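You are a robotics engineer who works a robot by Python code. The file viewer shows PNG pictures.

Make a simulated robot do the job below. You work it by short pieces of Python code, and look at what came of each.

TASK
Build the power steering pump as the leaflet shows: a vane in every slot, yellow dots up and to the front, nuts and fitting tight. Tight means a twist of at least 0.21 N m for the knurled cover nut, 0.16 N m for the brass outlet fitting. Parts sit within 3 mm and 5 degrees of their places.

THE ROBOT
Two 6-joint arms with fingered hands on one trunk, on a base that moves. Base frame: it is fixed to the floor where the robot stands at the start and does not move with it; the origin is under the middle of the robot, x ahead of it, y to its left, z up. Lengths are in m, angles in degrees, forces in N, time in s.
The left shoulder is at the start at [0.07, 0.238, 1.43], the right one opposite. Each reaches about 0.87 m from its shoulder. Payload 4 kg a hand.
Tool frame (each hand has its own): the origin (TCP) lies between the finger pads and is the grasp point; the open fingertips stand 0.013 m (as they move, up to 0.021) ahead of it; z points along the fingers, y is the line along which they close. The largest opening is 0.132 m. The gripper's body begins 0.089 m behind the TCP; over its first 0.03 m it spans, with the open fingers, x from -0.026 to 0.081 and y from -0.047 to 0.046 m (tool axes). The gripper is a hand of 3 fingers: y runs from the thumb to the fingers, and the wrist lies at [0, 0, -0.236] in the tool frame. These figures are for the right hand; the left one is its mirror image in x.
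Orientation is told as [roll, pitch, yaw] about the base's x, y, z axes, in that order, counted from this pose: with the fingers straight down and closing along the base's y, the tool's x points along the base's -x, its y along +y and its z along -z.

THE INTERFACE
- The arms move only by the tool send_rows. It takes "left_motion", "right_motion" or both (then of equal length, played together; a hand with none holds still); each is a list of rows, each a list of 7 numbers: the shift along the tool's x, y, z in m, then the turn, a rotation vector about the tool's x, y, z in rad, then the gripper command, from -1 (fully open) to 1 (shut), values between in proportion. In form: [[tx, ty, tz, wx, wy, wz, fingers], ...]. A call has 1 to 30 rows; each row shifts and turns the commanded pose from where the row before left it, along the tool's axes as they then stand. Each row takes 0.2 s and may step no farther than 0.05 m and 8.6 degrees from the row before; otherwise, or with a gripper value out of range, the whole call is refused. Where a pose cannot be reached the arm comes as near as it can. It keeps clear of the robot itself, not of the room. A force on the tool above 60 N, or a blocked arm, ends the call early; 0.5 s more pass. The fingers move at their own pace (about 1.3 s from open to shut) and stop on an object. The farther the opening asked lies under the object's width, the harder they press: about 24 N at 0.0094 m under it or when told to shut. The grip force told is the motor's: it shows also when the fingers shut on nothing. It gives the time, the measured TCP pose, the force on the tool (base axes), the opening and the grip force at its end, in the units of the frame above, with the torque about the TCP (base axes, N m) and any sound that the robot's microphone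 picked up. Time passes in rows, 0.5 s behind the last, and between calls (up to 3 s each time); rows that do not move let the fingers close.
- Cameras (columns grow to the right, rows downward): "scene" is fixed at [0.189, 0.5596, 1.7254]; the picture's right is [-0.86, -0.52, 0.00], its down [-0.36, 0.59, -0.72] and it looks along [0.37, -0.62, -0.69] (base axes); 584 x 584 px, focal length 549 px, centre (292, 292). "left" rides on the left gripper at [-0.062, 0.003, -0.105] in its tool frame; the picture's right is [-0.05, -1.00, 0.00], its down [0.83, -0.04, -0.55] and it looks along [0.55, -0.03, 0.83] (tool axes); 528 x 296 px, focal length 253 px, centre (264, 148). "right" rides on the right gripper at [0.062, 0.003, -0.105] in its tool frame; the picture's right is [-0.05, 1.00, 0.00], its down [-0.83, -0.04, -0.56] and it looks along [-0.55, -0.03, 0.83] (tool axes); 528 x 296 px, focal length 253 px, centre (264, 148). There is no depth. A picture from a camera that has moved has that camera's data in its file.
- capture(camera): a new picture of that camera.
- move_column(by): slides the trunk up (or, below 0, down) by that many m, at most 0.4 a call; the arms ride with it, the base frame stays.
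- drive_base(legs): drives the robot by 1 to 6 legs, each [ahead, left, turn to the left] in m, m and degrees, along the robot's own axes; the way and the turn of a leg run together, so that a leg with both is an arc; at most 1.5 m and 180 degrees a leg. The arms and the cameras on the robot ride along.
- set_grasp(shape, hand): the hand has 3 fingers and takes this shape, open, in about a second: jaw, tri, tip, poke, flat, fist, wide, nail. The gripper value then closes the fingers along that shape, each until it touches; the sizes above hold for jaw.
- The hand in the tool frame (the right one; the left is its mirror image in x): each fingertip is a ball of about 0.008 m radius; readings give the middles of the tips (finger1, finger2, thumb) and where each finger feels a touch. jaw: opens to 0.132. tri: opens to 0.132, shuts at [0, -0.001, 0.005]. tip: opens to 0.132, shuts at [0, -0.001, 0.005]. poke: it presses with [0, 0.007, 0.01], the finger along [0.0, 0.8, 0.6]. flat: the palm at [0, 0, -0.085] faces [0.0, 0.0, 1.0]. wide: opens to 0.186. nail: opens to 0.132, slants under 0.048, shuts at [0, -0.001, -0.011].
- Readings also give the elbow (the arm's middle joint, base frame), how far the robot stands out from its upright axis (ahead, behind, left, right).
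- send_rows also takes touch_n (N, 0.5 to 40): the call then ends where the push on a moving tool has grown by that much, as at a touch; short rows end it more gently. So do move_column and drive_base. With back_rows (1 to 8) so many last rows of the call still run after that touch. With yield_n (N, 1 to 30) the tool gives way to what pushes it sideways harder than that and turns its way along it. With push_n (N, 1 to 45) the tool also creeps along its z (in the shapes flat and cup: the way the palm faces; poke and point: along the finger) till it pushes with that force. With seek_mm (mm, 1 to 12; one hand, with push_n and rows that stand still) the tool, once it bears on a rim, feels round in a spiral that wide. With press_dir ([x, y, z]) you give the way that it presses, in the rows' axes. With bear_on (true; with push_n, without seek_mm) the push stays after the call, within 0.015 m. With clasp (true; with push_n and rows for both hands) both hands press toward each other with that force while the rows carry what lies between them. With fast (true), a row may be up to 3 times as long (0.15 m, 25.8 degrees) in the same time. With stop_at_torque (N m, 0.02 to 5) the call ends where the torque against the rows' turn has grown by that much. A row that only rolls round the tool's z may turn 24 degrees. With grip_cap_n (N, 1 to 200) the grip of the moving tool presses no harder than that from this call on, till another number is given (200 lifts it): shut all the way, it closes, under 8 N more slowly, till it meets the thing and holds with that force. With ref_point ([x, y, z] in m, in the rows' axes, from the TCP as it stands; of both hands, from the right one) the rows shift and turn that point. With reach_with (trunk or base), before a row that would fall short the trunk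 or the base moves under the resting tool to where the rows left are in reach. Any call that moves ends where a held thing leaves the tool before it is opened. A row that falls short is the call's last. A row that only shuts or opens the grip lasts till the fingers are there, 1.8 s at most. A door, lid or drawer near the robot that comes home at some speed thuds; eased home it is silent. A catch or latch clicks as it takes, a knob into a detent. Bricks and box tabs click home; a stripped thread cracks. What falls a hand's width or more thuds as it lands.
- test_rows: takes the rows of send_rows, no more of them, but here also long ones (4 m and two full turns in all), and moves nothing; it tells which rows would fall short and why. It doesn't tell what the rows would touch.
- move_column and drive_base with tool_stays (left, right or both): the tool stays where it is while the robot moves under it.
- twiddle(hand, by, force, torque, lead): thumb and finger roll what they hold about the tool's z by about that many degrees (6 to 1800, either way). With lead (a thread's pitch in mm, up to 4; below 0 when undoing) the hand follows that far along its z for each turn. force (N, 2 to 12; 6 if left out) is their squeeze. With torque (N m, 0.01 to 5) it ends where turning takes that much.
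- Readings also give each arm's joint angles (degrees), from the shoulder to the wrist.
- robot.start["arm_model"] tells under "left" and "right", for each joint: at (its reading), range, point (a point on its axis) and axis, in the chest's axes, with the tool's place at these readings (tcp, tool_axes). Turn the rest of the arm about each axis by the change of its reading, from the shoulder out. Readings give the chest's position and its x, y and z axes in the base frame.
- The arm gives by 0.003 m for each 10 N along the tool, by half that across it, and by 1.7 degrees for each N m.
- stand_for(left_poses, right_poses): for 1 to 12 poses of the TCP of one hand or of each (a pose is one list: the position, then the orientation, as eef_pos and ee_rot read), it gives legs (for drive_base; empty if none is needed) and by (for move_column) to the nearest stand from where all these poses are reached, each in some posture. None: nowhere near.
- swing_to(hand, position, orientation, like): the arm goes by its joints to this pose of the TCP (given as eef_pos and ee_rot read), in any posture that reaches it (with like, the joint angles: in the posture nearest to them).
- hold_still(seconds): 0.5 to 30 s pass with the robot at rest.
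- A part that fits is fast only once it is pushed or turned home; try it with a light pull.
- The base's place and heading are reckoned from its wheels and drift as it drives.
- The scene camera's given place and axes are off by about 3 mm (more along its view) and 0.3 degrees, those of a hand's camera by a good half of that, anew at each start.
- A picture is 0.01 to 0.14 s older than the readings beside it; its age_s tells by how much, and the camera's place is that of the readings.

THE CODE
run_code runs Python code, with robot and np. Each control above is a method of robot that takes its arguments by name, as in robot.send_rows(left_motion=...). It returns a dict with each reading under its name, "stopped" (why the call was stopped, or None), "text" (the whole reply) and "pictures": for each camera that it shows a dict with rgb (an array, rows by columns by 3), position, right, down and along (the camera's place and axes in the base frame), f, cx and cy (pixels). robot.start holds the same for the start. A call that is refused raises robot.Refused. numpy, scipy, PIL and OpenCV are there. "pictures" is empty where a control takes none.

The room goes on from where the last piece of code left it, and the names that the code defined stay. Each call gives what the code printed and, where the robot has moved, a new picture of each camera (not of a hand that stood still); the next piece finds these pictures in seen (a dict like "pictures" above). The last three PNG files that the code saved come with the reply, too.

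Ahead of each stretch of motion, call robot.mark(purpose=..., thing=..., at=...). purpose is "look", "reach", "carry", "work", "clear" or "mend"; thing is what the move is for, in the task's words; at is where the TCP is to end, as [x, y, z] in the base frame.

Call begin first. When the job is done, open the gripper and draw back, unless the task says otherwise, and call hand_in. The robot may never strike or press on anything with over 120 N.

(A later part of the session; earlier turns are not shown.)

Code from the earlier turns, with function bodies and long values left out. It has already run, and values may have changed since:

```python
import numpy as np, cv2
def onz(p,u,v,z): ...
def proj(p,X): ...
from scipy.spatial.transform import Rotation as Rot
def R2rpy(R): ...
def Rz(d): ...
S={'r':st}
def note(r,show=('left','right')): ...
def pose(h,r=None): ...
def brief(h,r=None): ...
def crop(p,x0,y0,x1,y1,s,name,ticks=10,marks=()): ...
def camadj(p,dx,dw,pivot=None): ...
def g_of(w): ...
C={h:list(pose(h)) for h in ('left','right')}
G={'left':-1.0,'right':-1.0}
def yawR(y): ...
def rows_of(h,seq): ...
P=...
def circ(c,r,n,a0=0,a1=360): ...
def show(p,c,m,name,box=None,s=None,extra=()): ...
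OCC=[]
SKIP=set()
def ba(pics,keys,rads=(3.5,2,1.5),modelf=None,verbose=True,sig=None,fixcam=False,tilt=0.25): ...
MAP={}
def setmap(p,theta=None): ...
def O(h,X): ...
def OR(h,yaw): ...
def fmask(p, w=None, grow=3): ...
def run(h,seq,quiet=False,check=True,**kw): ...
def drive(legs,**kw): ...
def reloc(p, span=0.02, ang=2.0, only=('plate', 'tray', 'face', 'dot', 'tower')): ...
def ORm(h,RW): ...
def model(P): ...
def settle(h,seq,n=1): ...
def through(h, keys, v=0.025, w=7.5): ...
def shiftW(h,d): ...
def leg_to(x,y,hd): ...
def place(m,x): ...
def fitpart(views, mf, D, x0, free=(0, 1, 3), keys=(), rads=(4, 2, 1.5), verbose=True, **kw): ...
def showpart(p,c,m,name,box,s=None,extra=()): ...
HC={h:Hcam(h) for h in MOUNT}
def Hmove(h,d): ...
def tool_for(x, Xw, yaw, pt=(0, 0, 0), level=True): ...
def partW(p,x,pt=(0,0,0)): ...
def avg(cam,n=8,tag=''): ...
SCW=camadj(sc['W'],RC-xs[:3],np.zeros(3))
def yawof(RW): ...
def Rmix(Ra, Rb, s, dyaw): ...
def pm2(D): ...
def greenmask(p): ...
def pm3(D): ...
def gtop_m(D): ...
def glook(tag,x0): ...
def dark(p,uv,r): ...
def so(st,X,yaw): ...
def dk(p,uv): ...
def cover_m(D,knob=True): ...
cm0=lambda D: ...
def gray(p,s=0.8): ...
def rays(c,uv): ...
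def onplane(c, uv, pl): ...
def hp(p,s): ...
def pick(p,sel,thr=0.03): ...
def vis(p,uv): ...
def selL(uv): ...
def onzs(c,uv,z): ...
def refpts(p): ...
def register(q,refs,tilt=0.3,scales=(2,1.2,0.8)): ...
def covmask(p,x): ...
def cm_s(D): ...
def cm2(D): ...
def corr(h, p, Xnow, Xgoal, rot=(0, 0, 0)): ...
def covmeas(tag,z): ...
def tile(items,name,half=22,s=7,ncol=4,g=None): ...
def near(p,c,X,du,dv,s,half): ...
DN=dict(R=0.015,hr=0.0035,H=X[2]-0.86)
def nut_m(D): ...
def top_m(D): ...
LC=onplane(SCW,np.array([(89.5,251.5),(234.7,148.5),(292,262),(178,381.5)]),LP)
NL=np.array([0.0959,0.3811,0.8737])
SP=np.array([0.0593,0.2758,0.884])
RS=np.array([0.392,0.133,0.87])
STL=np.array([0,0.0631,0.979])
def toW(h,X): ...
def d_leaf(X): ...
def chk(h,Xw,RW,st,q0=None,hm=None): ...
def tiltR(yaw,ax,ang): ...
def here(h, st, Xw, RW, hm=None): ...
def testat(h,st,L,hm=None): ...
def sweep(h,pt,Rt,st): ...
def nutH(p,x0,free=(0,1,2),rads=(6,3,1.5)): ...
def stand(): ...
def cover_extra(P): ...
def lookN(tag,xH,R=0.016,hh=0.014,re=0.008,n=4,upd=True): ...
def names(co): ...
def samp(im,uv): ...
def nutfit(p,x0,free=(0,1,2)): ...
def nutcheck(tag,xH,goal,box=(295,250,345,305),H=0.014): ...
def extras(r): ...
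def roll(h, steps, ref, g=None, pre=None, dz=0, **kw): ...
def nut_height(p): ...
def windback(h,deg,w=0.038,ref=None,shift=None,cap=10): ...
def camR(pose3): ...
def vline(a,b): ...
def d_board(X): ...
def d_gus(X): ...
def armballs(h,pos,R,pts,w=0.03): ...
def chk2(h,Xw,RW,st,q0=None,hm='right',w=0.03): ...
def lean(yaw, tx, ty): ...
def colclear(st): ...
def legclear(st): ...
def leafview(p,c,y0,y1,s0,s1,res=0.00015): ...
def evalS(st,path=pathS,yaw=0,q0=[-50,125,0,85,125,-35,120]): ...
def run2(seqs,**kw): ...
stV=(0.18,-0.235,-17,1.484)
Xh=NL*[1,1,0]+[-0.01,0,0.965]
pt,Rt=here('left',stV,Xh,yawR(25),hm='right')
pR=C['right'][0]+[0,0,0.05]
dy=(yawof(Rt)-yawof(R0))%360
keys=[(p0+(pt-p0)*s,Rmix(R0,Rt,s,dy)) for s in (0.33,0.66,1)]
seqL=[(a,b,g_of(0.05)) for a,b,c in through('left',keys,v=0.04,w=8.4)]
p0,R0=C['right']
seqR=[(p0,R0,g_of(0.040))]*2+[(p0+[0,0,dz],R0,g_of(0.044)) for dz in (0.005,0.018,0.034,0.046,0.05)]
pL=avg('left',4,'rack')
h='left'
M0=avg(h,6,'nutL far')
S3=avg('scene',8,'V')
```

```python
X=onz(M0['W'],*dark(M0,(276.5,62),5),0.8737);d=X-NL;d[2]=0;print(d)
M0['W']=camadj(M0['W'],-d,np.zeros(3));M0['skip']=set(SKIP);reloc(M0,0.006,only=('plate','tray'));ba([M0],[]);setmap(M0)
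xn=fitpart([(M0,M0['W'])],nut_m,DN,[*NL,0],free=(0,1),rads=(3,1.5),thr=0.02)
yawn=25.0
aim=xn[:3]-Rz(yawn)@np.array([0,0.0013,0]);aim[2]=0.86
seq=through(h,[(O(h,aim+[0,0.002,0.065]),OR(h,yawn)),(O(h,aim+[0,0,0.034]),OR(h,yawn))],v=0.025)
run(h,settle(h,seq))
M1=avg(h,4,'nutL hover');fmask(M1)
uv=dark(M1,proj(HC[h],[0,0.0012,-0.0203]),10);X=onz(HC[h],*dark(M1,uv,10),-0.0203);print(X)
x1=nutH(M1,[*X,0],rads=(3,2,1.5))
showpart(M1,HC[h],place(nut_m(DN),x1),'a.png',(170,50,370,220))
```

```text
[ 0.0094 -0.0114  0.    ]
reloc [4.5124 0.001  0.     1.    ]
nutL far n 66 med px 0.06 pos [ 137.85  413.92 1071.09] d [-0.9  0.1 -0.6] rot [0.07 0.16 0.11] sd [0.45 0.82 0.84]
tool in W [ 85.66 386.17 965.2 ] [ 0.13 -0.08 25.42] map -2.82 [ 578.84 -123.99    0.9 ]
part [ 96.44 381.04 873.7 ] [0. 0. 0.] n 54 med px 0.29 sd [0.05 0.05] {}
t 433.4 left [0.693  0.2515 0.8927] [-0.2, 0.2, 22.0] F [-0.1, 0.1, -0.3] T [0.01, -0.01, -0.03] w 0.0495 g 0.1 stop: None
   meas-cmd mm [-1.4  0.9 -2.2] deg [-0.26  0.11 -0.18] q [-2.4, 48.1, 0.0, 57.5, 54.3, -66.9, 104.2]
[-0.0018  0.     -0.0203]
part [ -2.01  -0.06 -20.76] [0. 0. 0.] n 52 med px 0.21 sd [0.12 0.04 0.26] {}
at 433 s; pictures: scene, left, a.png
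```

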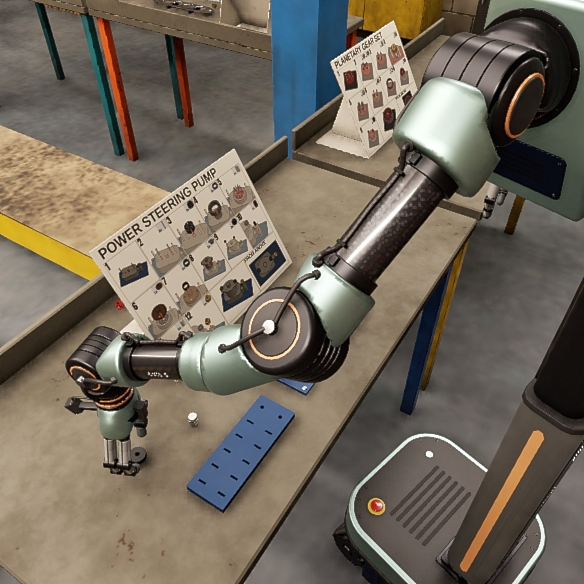

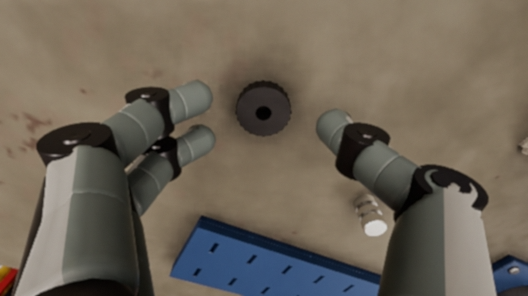

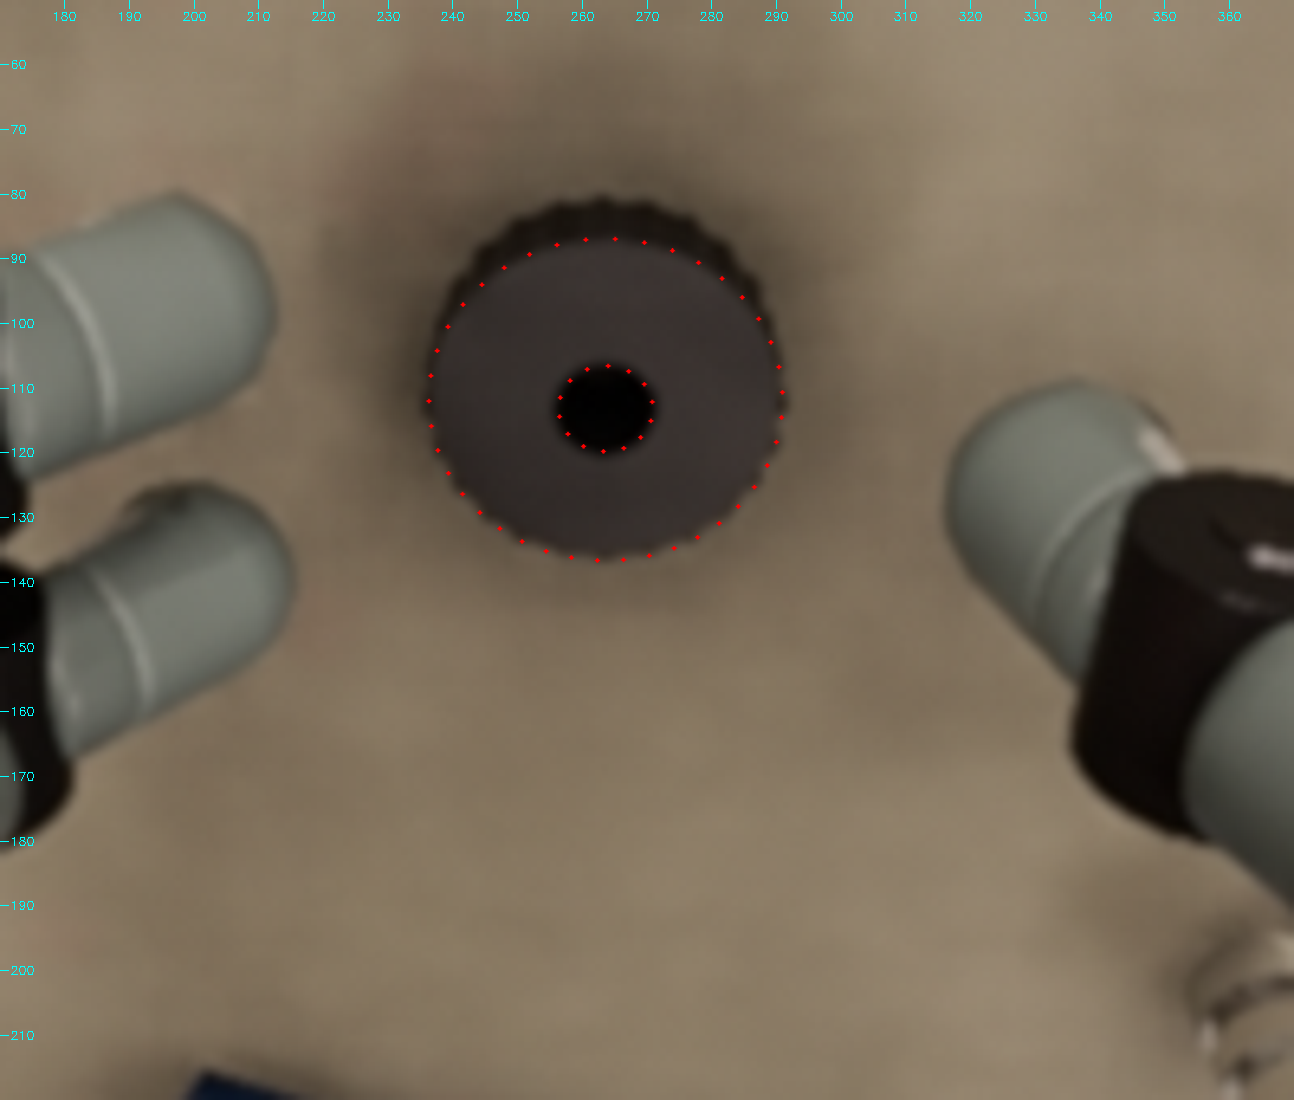

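```python
R0=C[h][1];pt=Hmove(h,[-0.0012,-0.0011,-0.0182])
run(h,[(pt+[0,0,0.009],R0,g_of(0.044))],quiet=True)
run(h,[(pt+[0,0,0.004],R0,g_of(0.042)),(pt+[0,0,0.001],R0,g_of(0.042)),(pt,R0,g_of(0.042))],touch_n=2.5)
M2=avg(h,4,'at nutL');fmask(M2)
X=onz(HC[h],*dark(M2,dark(M2,proj(HC[h],[0,0.0012,-0.0015]),10),10),-0.0015);print(X)
x1=nutH(M2,[*X,0],rads=(3,2,1.5))
showpart(M2,HC[h],place(nut_m(DN),x1),'a.png',(170,50,370,220))
```

```text
t 435.1 left [0.6957 0.2499 0.8744] [-0.2, 0.1, 22.1] F [-0.2, -0.8, 0.3] T [-0.01, -0.03, -0.02] w 0.0428 g 0.0 stop: None
   meas-cmd mm [ 2.   0.7 -2.3] deg [-0.22  0.02 -0.08] q [0.8, 45.5, 0.0, 52.3, 51.8, -65.3, 101.4]
[-0.0022  0.0012 -0.0015]
part [-2.87  1.12 -2.5 ] [0. 0. 0.] n 54 med px 0.22 sd [0.11 0.03 0.19] {}
at 435 s; pictures: scene, left, a.png
```

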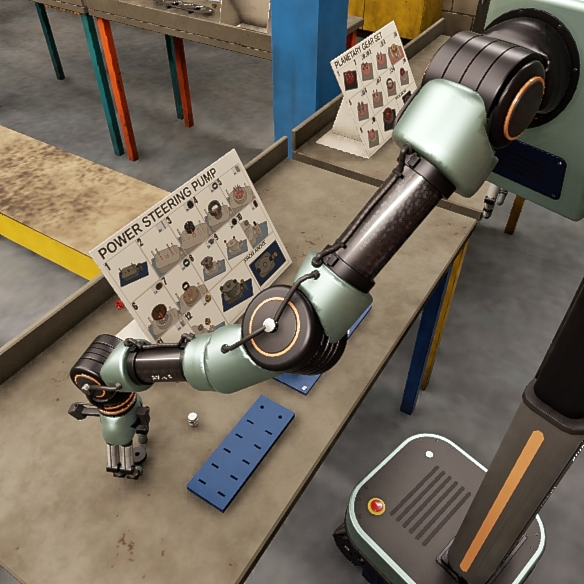

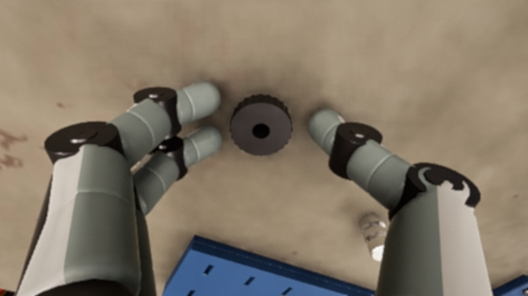

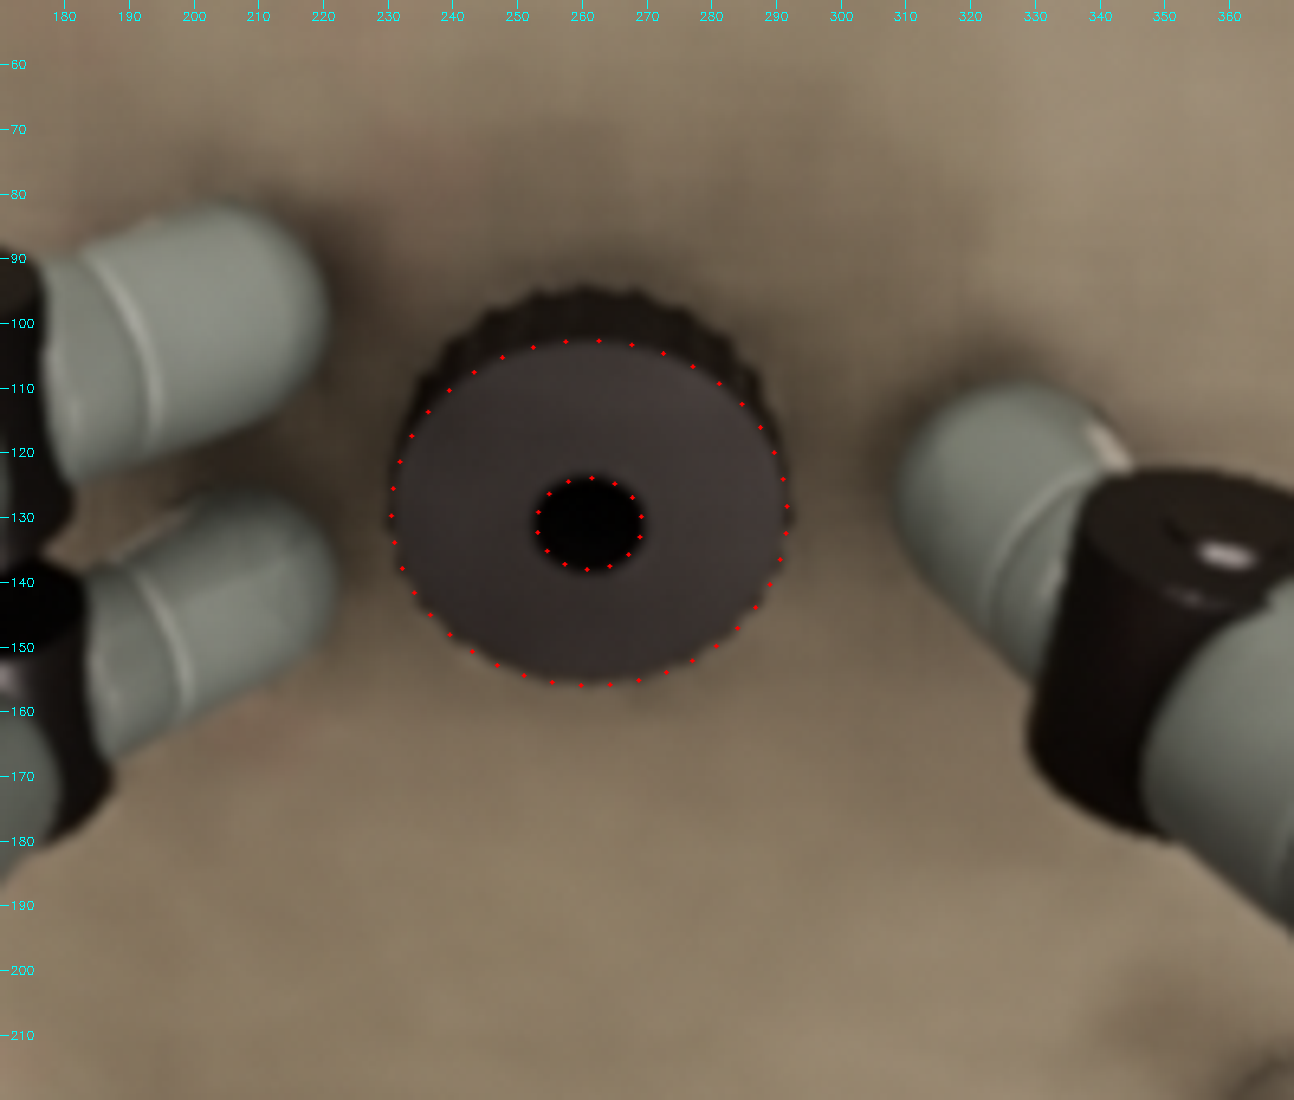

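```python
pt=Hmove(h,[-0.0019,0.0,-0.0004])
run(h,[(pt,R0,g_of(0.037)),(pt,R0,g_of(0.033)),(pt,R0,1.0),(pt,R0,1.0)],grip_cap_n=10)
print(S['r'][h+'_fingertips'],S['r'].get(h+'_touch'))
robot.mark(purpose='carry',thing='second knurled cover nut',at=list(map(float,O(h,STL+[0,0,0.006]))))
run(h,[(pt+[0,0,dz],R0,1.0) for dz in (0.005,0.014,0.026,0.035)])
M3=avg(h,4,'nutL held');fmask(M3,grow=1)
x1=nutH(M3,[0,0.0012,-0.0015,0],rads=(4,2,1.5));x2=nutH(M3,x1,free=(0,1,2,4,5),rads=(1.5,))
showpart(M3,HC[h],place(nut_m(DN),x1),'a.png',(190,70,350,200))
```

```text
t 437.2 left [0.6926 0.2494 0.8753] [-0.1, 0.1, 22.0] F [0.7, 0.6, 0.4] T [0.04, -0.02, -0.02] w 0.021 g 10.6 stop: None
   meas-cmd mm [ 0.6  1.  -1. ] deg [-0.13  0.06 -0.18] q [0.2, 45.6, 0.0, 53.1, 51.9, -65.3, 101.9]
[[-0.0124, 0.0183, 0.0053], [0.0124, 0.018, 0.0057], [0.0004, -0.0179, 0.0045]] [[-0.0091, 0.0156, 0.0074], [0.0081, 0.0142, 0.005], [0.0002, -0.0124, 0.0039]]
t 438.5 left [0.692  0.2481 0.9087] [-0.1, 0.1, 22.0] F [0.5, 1.3, -0.6] T [-0.06, 0.01, -0.01] w 0.0214 g 9.8 stop: None
   meas-cmd mm [ 0.  -0.3 -2.6] deg [-0.13  0.06 -0.18] q [-5.9, 50.8, 0.0, 63.0, 56.5, -67.9, 107.8]
part [-0.86  1.72 -2.1 ] [0. 0. 0.] n 29 med px 0.26 sd [0.16 0.07 0.31] {}
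part [1.83 1.69 2.92] [ 0.   -0.45 -5.57] n 29 med px 0.29 sd [0.64 0.06 1.19 0.85 1.12] {}
at 438 s; pictures: scene, left, a.png
```

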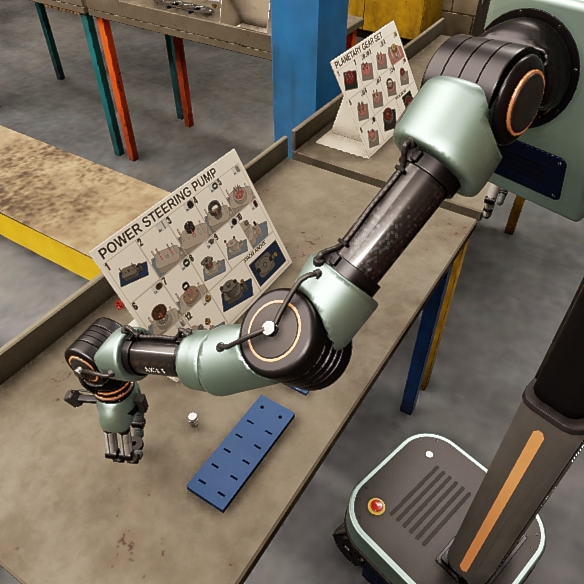

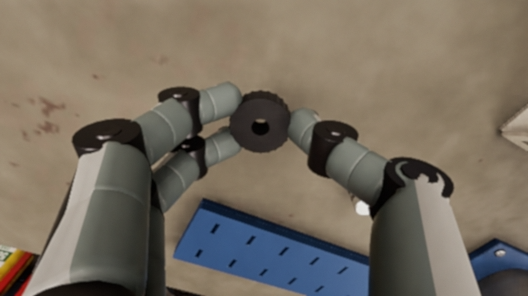

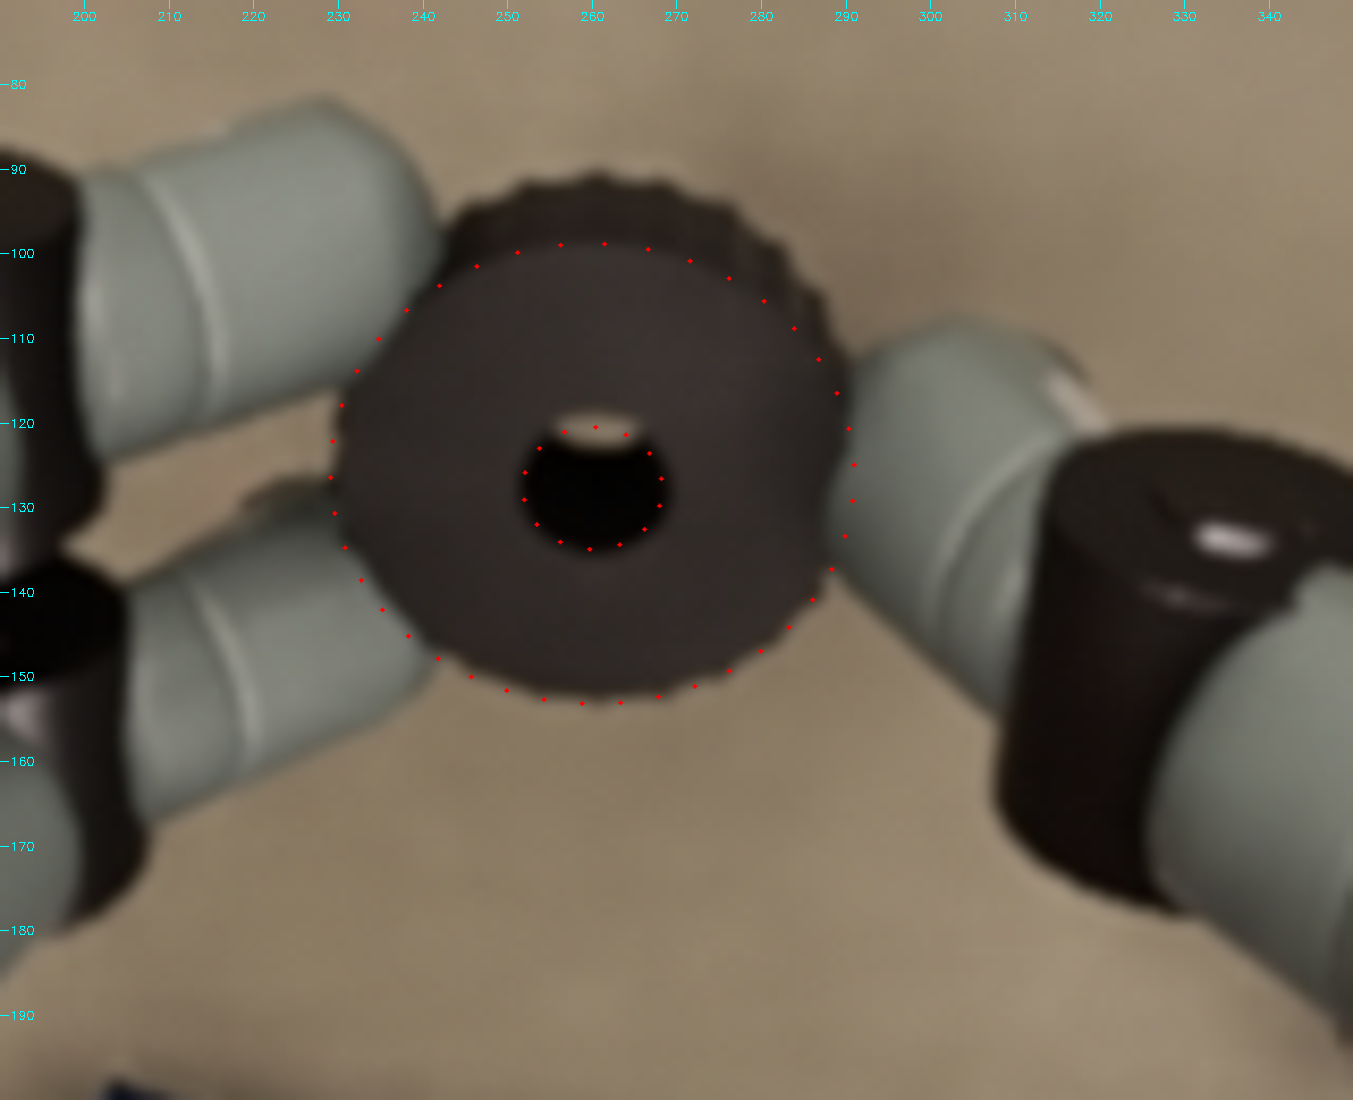

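```python
xnH=np.array([-0.0003,0.0015,-0.0013,0,-1.2,0.0])
yaws=53
tp,RW=tool_for(xnH,STL+[0,0,0.011],yaws,pt=(0,0,-0.014));Rf=ORm(h,RW);Rc=C[h][1];dy=yawof(Rf)-yawof(Rc)
KK=[([0.088,0.345,0.955],0.15),([0.06,0.23,0.99],0.5),([0.015,0.10,1.006],0.9),(tp,1)]
seq=through(h,[(O(h,X),Rmix(Rc,Rf,s,dy)) for X,s in KK],v=0.032)
for a,b,g in seq[::2]+seq[-1:]:
    q,e,mg,dl,db,dg=chk2(h,toW(h,a),Rz(-MAP[h][0])@b,stand(),hm='left');print(toW(h,a).round(3),q.round(0),round(e,1),round(mg),round(dl))
run(h,settle(h,seq))
def nutcheck(tag,xH,goal,box,H=0.014,re=0.004):
    p=lookN(tag,xH,re=re)
    x=nutfit(p,xH,(0,1));Xb,e=partW(p,x,(0,0,-H));print('bottom',(Xb*1000).round(2),'off',((Xb-goal)*1000).round(2),e)
    show(p,p['W'],model(P),'a.png',box=(100,0,450,296))
    Sx=avg('scene',10,tag);Xt=partW(p,x)[0]
    crop(Sx,*box,18,'b.png',marks=[proj(SCW,circ(Xt,0.015,30,0,359)[0]),proj(SCW,circ(Xt,0.004,30,0,359)[0]),proj(SCW,circ(goal,0.003,30,0,359)[0])])
    return p,Xb
M4,Xb=nutcheck('nutL over stud',xnH,STL,(260,285,310,340),re=0.008)
```

```text
[0.093 0.371 0.924] [ -7.  52.   0.  67.  57. -69. 112.] 0.0 46 106
[0.084 0.329 0.964] [-16.  59.   0.  84.  60. -71. 131.] 0.0 44 97
[0.071 0.273 0.981] [-19.  59.   0.  96.  57. -75. 146.] 0.0 40 98
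[0.056 0.217 0.992] [-18.  53.   0. 106.  50. -82. 158.] 0.0 33 113
[0.037 0.161 1.001] [-16.  44.   0. 114.  41. -92. 166.] 0.1 23 131
[0.017 0.105 1.006] [ -14.   29.    0.  119.   28. -103.  169.] 0.0 12 149
[0.001 0.062 1.005] [ -13.   16.    0.  121.   16. -108.  167.] 0.0 7 160
[0.001 0.062 1.005] [ -13.   16.    0.  121.   16. -108.  167.] 0.0 7 160
t 441.7 left [ 0.5843 -0.0606  1.0043] [1.4, 0.5, 50.2] F [0.3, 1.2, -0.9] T [0.03, -0.03, -0.02] w 0.0214 g 10.2 stop: None
   meas-cmd mm [ 1.   1.1 -1.9] deg [-0.26  0.47  0.02] q [-13.8, 16.8, 0.0, 121.6, 17.0, -107.7, 167.2]
reloc [7.3233 0.001  0.001  0.5   ]
nutL over stud n 102 med px 0.10 pos [  39.43  112.72 1107.98] d [ 1.1  1.1 -2.6] rot [-0.47  0.18 -0.52] sd [0.16 0.19 0.12]
tool in W [   3.16   63.66 1003.17] [ 1.27  0.99 53.  ] map -2.82 [ 577.02 -125.14    3.  ]
part [-0.26  1.69 -1.3 ] [ 0.  -1.2  0. ] n 30 med px 0.27 sd [0.04 0.05] {}
bottom [  1.45  64.28 987.92] off [1.45 1.18 8.92] [ 0.0657  0.9874 52.9983]
at 442 s; pictures: scene, left, a.png, b.png
```

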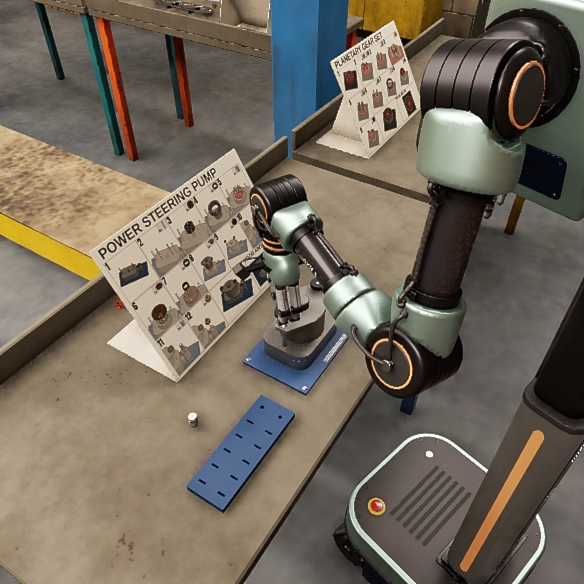

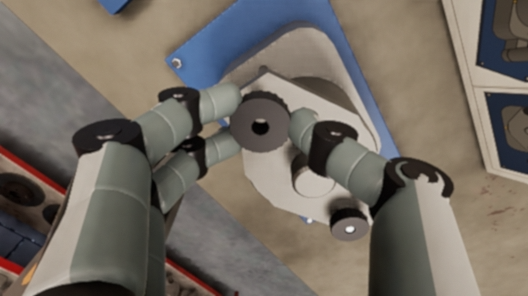

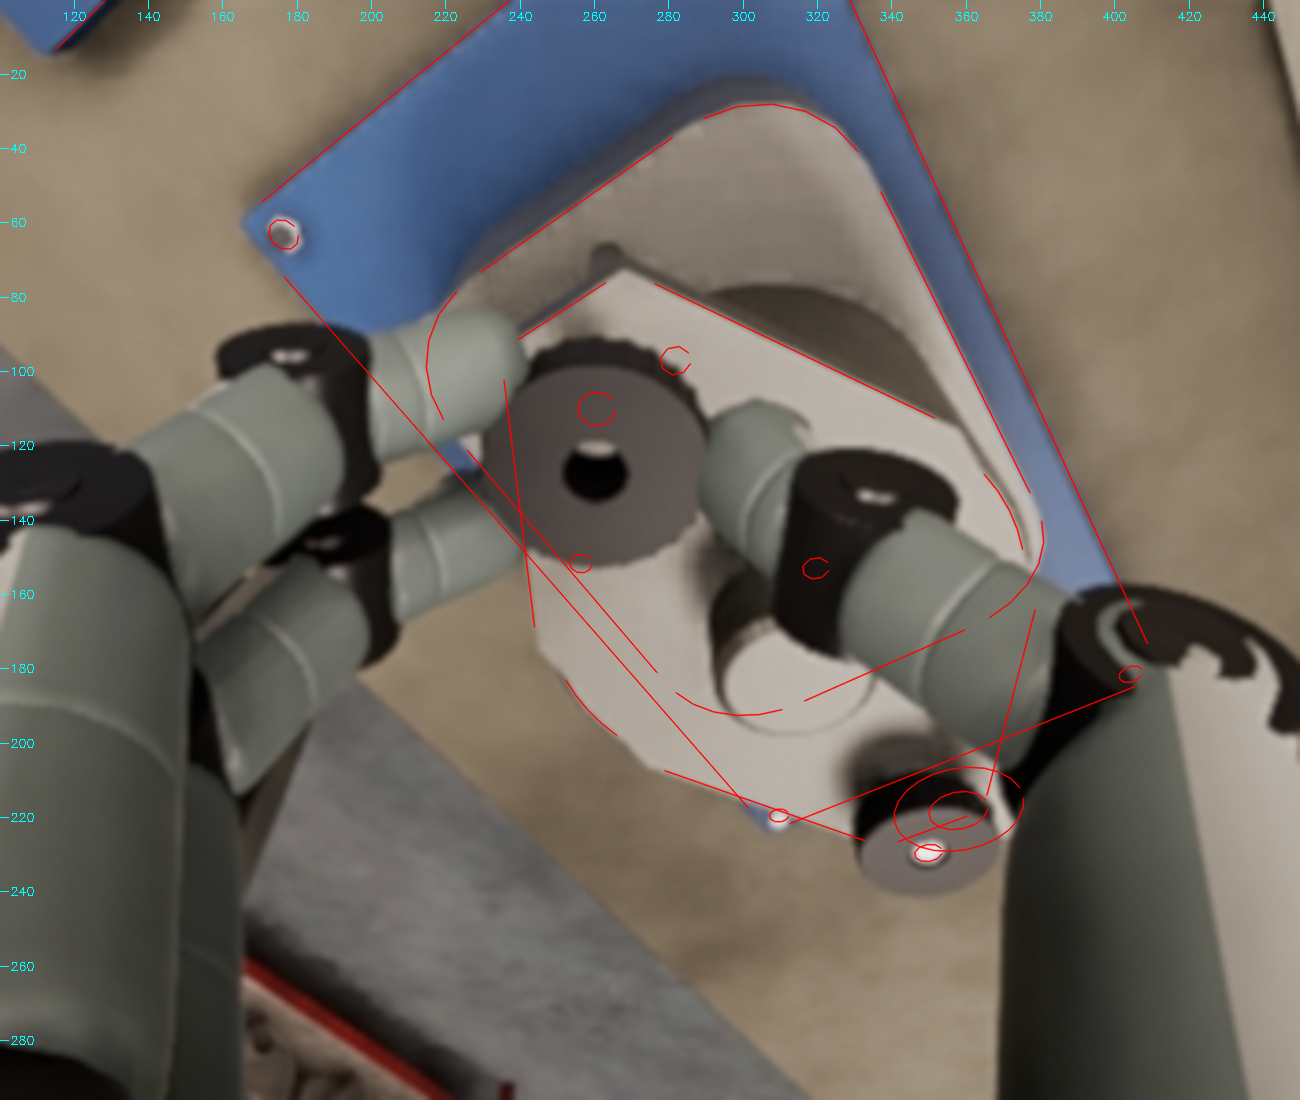

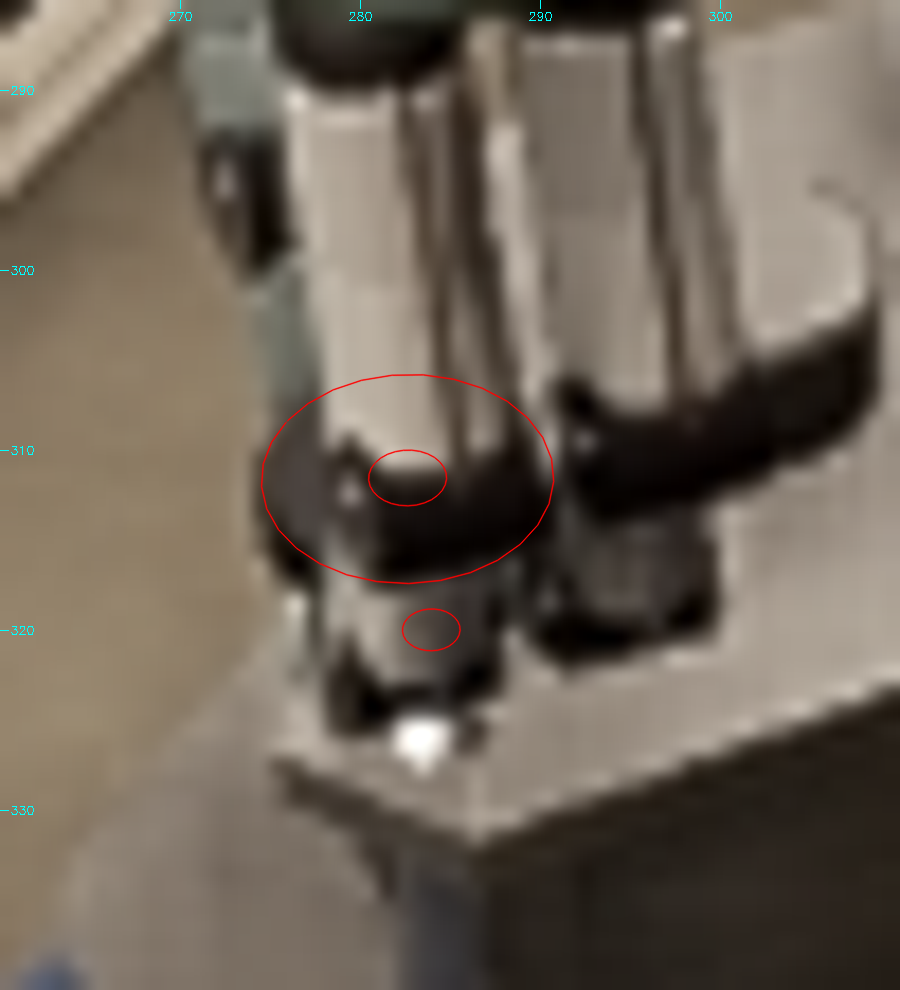

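```python
xnH[1]=0.0017
pn,Rn=corr(h,M4,Xb,STL+[0,0,0.0028],(0,-0.6,0))
p0=C[h][0].copy()
seq=[(np.r_[p0[:2]+(pn-p0)[:2]*a,p0[2]+(pn-p0)[2]*b],Rn,1.0) for a,b in ((0.8,0.5),(1,1),(1,1))]
run(h,seq,touch_n=2.5)
M5,Xb=nutcheck('nutL at tip',xnH,STL,(260,285,310,340))
crop(M5,230,50,310,160,9,'b.png',marks=[proj(M5['W'],circ((0,0.0631,0.9075),0.0035,30,0,359)[0])])
```

```text
t 442.5 left [ 0.5825 -0.0627  0.9994] [1.1, 0.0, 50.1] F [-0.9, -0.3, -0.5] T [0.0, 0.0, -0.03] w 0.0214 g 9.5 stop: None
   meas-cmd mm [ 0.9  0.1 -0.7] deg [-0.03  0.52 -0.08] q [-14.5, 15.4, 0.0, 121.3, 15.1, -106.7, 166.2]
reloc [ 7.2482 -0.001  -0.002  -0.5   ]
nutL at tip n 102 med px 0.12 pos [  35.87  109.98 1102.37] d [ 0.3  1.8 -0.5] rot [-0.45  0.33  0.6 ] sd [0.15 0.16 0.11]
tool in W [  0.34  61.34 997.12] [ 1.09  0.56 53.02] map -2.84 [ 578.26 -124.06    2.95]
part [-0.25  1.68 -1.3 ] [ 0.  -1.2  0. ] n 30 med px 0.23 sd [0.04 0.05] {}
bottom [ -1.24  62.03 981.85] off [-1.24 -1.07  2.85] [-0.1118  0.5585 53.0166]
at 443 s; pictures: scene, left, a.png, b.png
```

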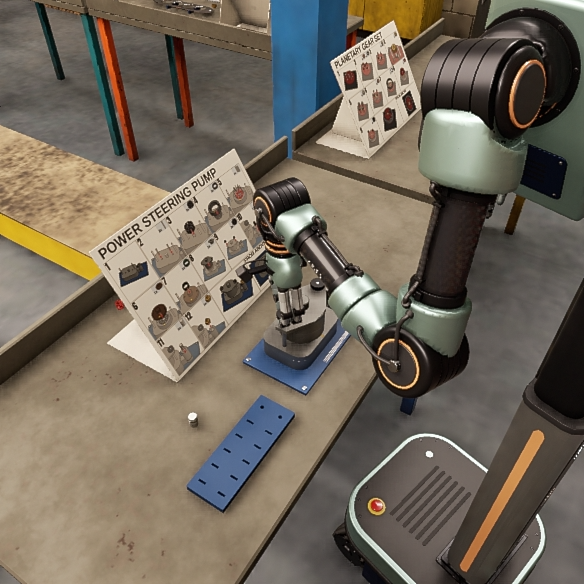

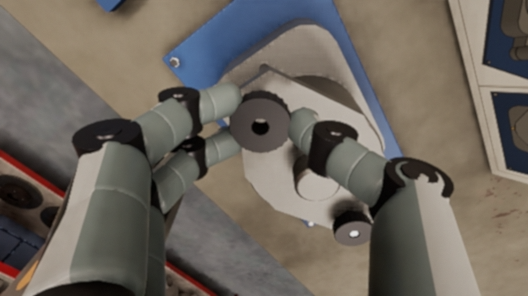

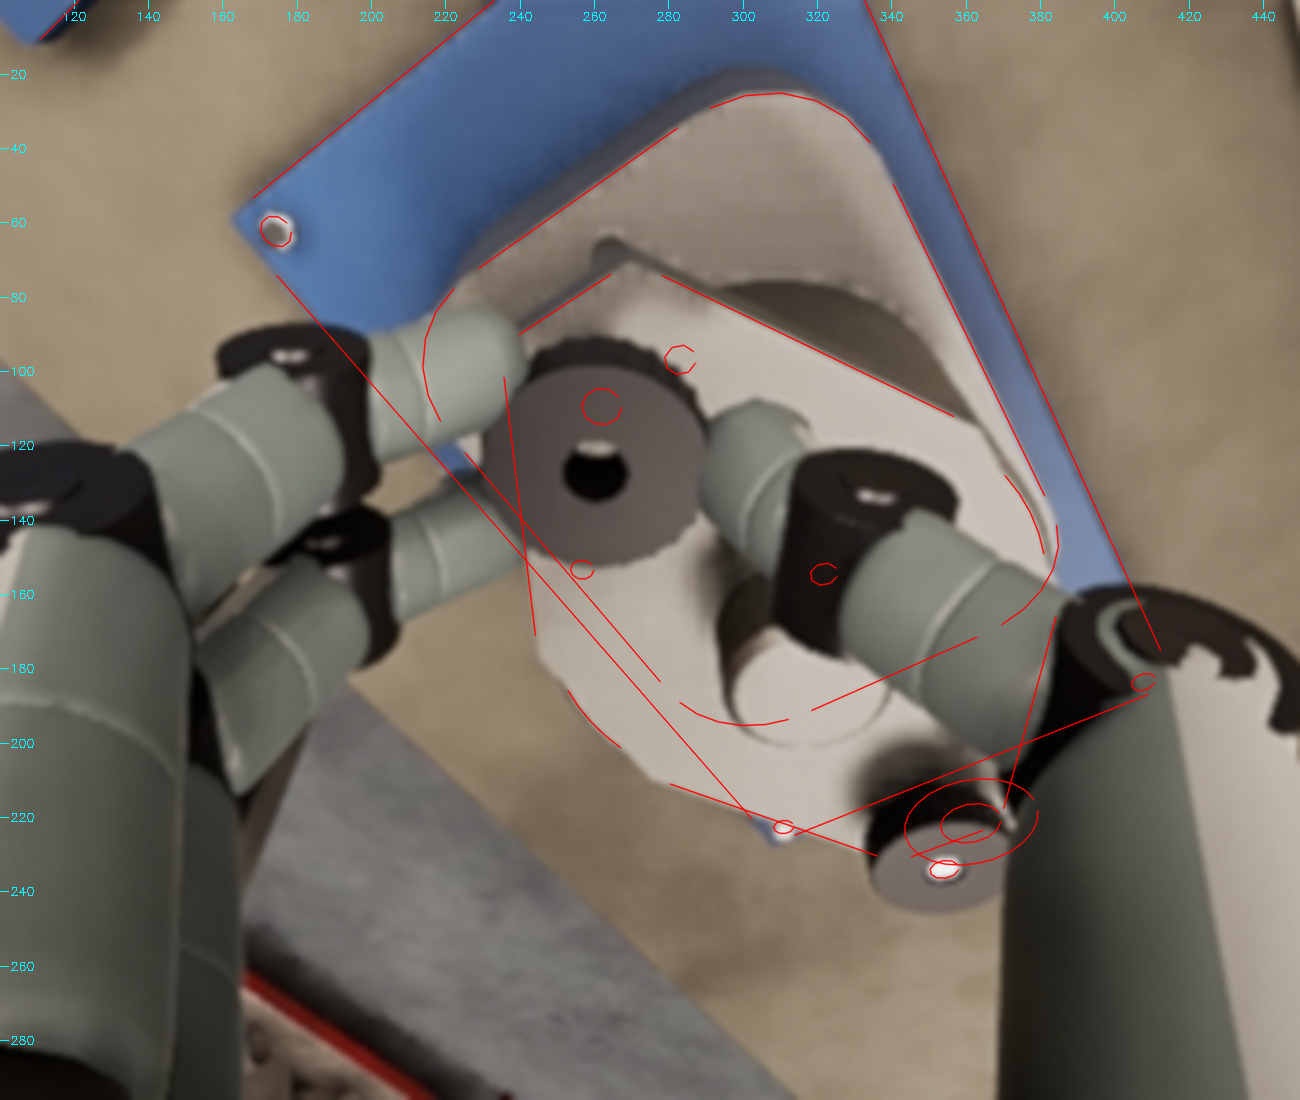

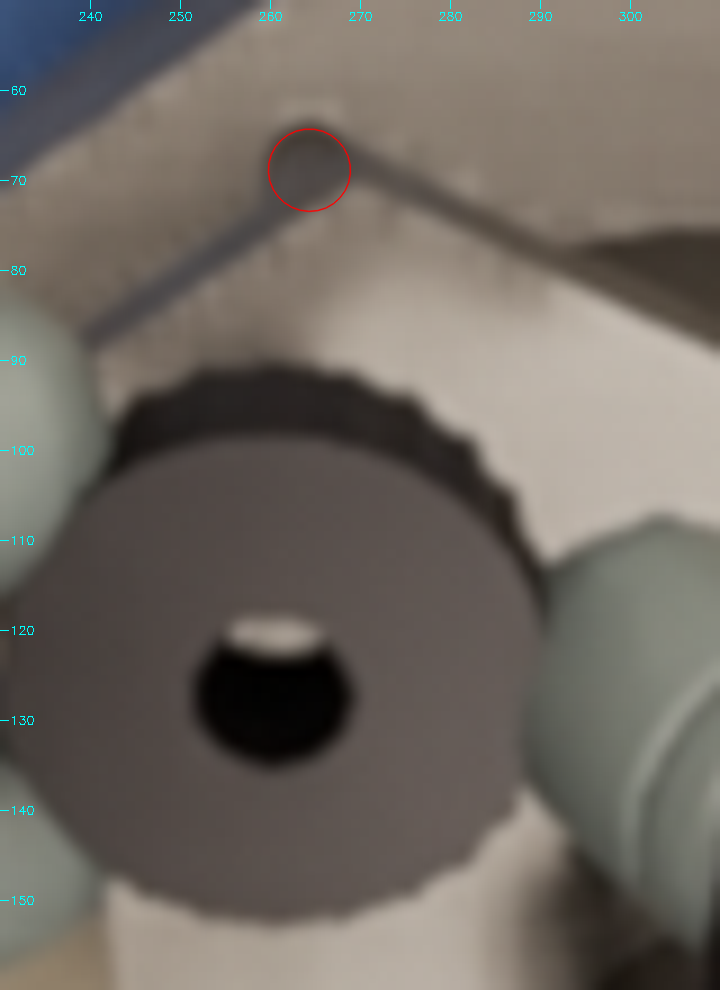

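```python
p0=shiftW(h,[0.0011,0.0009,0]);R0=C[h][1];z_before=pose(h)[0][2]
seq=[(p0-[0,0,dz],R0,1.0) for dz in np.r_[0.0005,np.arange(0.0012,0.0161,0.0012)]]
run(h,seq,touch_n=2.5)
print('sank',z_before-pose(h)[0][2],S['r'][h+'_fingertips'])
M6,Xb=nutcheck('nutL on stud',xnH,STL,(260,285,310,340))
nut_height(M6)
tile([(p,HC[h],[0,0.0013,-0.002],t) for p,t in ((M5,'before'),(M6,'caught'))],'b.png',half=14,s=16,ncol=2,g=0.6)
```

```text
t 444.8 left [ 0.5823 -0.0608  0.9916] [1.1, 0.0, 50.1] F [0.5, -0.4, 1.8] T [-0.01, 0.03, 0.02] w 0.0212 g 10.0 stop: stopped in row 9 (left hand): the force on the tool changed by as much as was asked; the commanded pose now lies on the row's line, as far along as the tool got
   meas-cmd mm [ 0.8  0.4 -1.3] deg [-0.03  0.52 -0.08] q [-14.8, 15.5, 0.0, 120.0, 15.2, -105.2, 166.0]
    ["stopped in row 9 (left hand): the force on the tool changed by as much as was asked; the commanded pose now lies on the row's line, as far along as the tool got"]
sank 0.007799999999999918 [[-0.0124, 0.0183, 0.0053], [0.0124, 0.018, 0.0057], [0.0004, -0.0179, 0.0045]]
reloc [ 6.9071  0.     -0.001   0.    ]
nutL on stud n 97 med px 0.11 pos [  36.46  111.52 1094.62] d [ 1.3  1.8 -1.2] rot [-0.5   0.23  0.03] sd [0.17 0.2  0.13]
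tool in W [  1.08  62.82 989.34] [ 0.98  0.54 52.97] map -2.79 [ 577.4  -123.87    3.56]
part [-0.28  1.61 -1.3 ] [ 0.  -1.2  0. ] n 30 med px 0.22 sd [0.04 0.05] {}
bottom [ -0.44  63.43 974.07] off [-0.44  0.33 -4.93] [-0.2177  0.5368 52.9676]
nut top [ -0.53  63.51 987.95] free fit [ -0.08  64.1  989.25] in H [-0.41  1.68 -1.43]
at 445 s; pictures: scene, left, a.png, b.png
```

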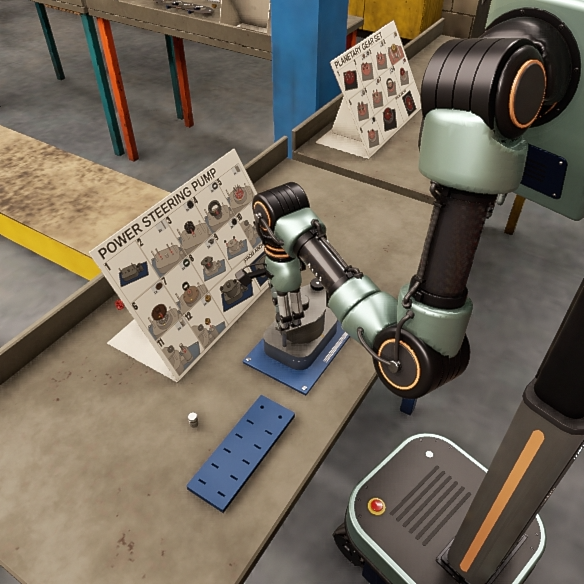

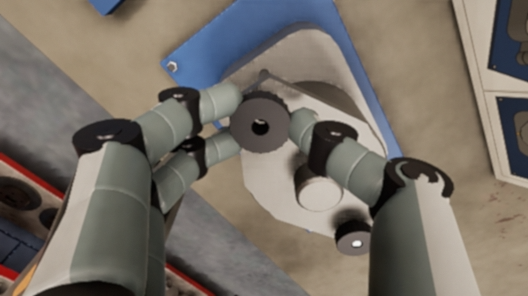

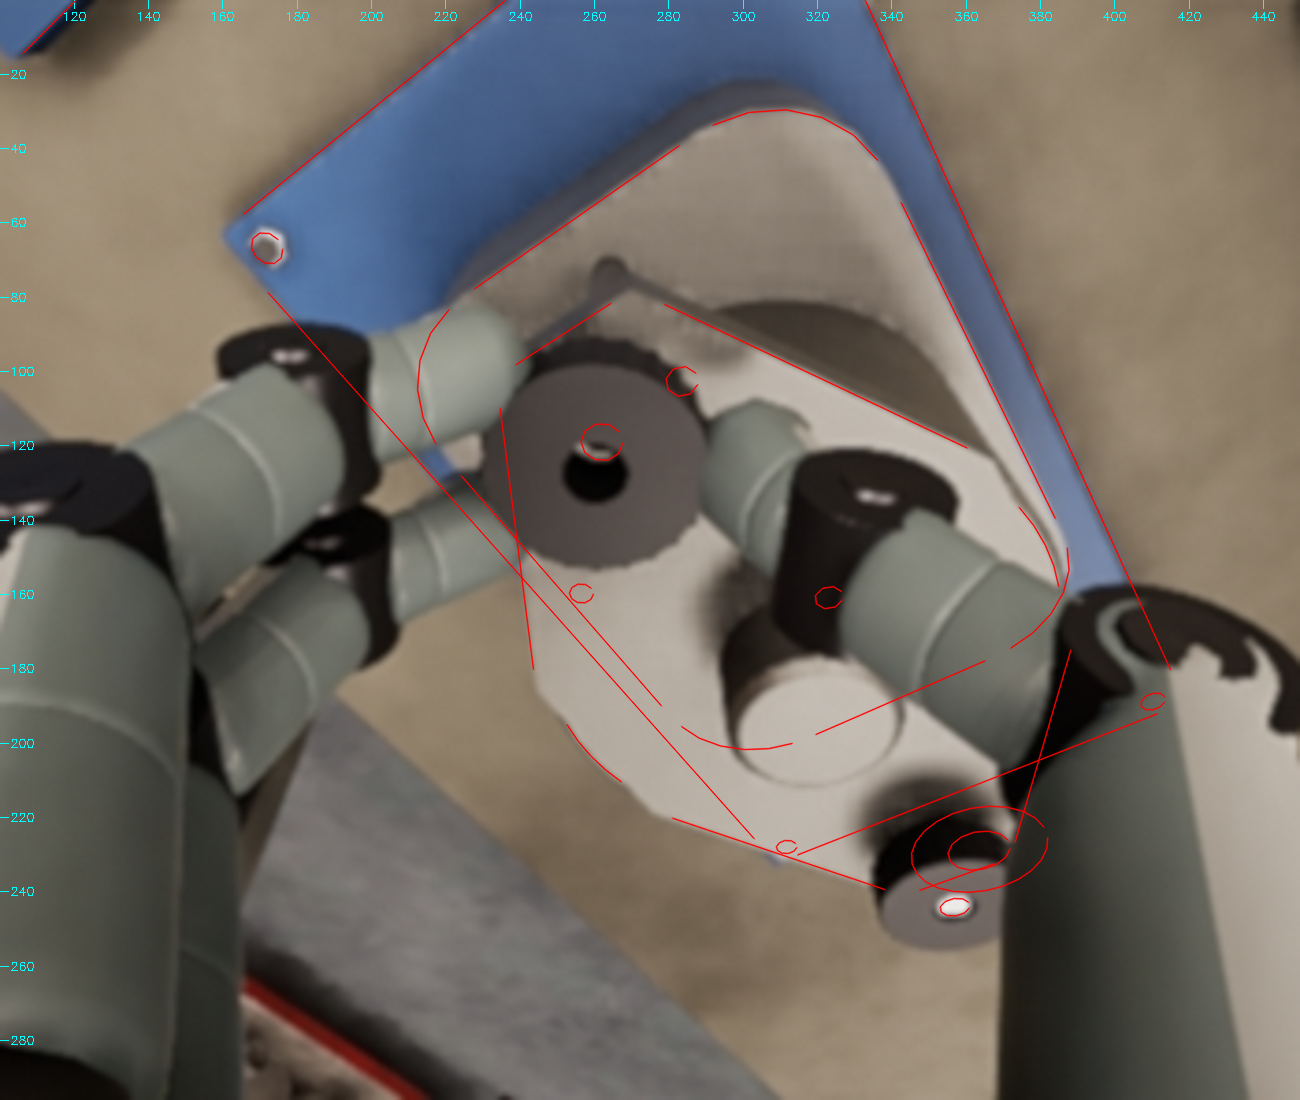

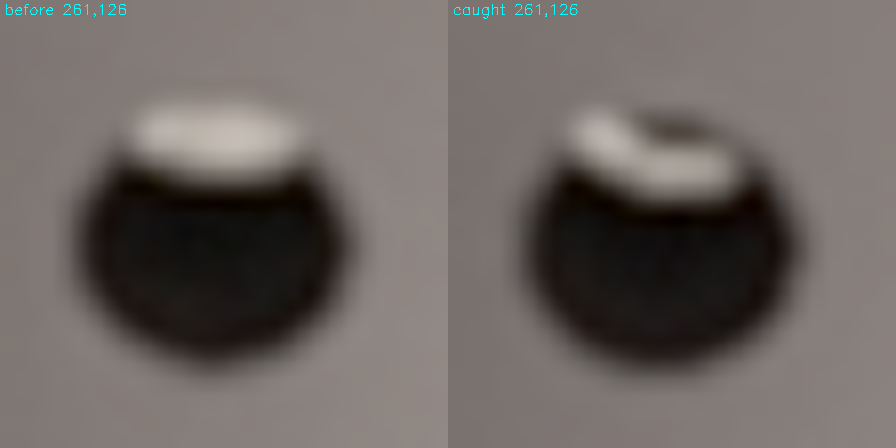

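```python
robot.mark(purpose='work',thing='second knurled cover nut',at=list(map(float,C[h][0]-[0,0,0.01])))
R0=C[h][1];lev=Rot.from_matrix(R0.T@Rot.from_euler('y',-0.4,degrees=True).as_matrix()@yawR(yawof(R0))).as_rotvec();print(np.degrees(lev))
REF=[0.0002,0.0012,0.004]
r=roll(h,[5,10]+[16]*19+[8,4],REF,pre=lev,push_n=3,stop_at_torque=0.15)
M7=lookN('nutL stroke 1',xnH,re=0.004);nut_height(M7)
tile([(p,HC[h],[0,0.0013,-0.002],t) for p,t in ((M6,'caught'),(M7,'1'))],'b.png',half=14,s=16,ncol=2,g=0.6)
```

```text
[ 1.028   0.105  -0.0003]
t 449.9 left [ 0.5835 -0.0607  0.9835] [0.0, 0.1, 79.0] F [-0.6, -1.8, 1.7] T [0.02, 0.01, 0.03] w 0.0221 g 10.3 stop: None
   j7 166.0 -> -165.0 [[-0.0121, 0.0182, 0.0057], [0.0124, 0.018, 0.0057], [-0.0002, -0.0195, 0.0045]] ["left joints allow a turn about the tool's z of: [0.0, -330.0]"]
reloc [ 5.2337 -0.001  -0.001   0.    ]
nutL stroke 1 n 86 med px 0.13 pos [   5.49  121.12 1087.18] d [-1.4 -0.1  0.2] rot [-0.06 -0.28  0.16] sd [0.28 0.18 0.16]
tool in W [  0.56  61.8  981.52] [-0.29  0.12 81.94] map -2.76 [ 579.19 -122.78    3.28]
nut top [ -0.66  63.17 980.72] free fit [ -0.1   68.51 990.53] in H [ 1.19  1.41 -0.8 ]
at 450 s; pictures: scene, left, b.png
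```

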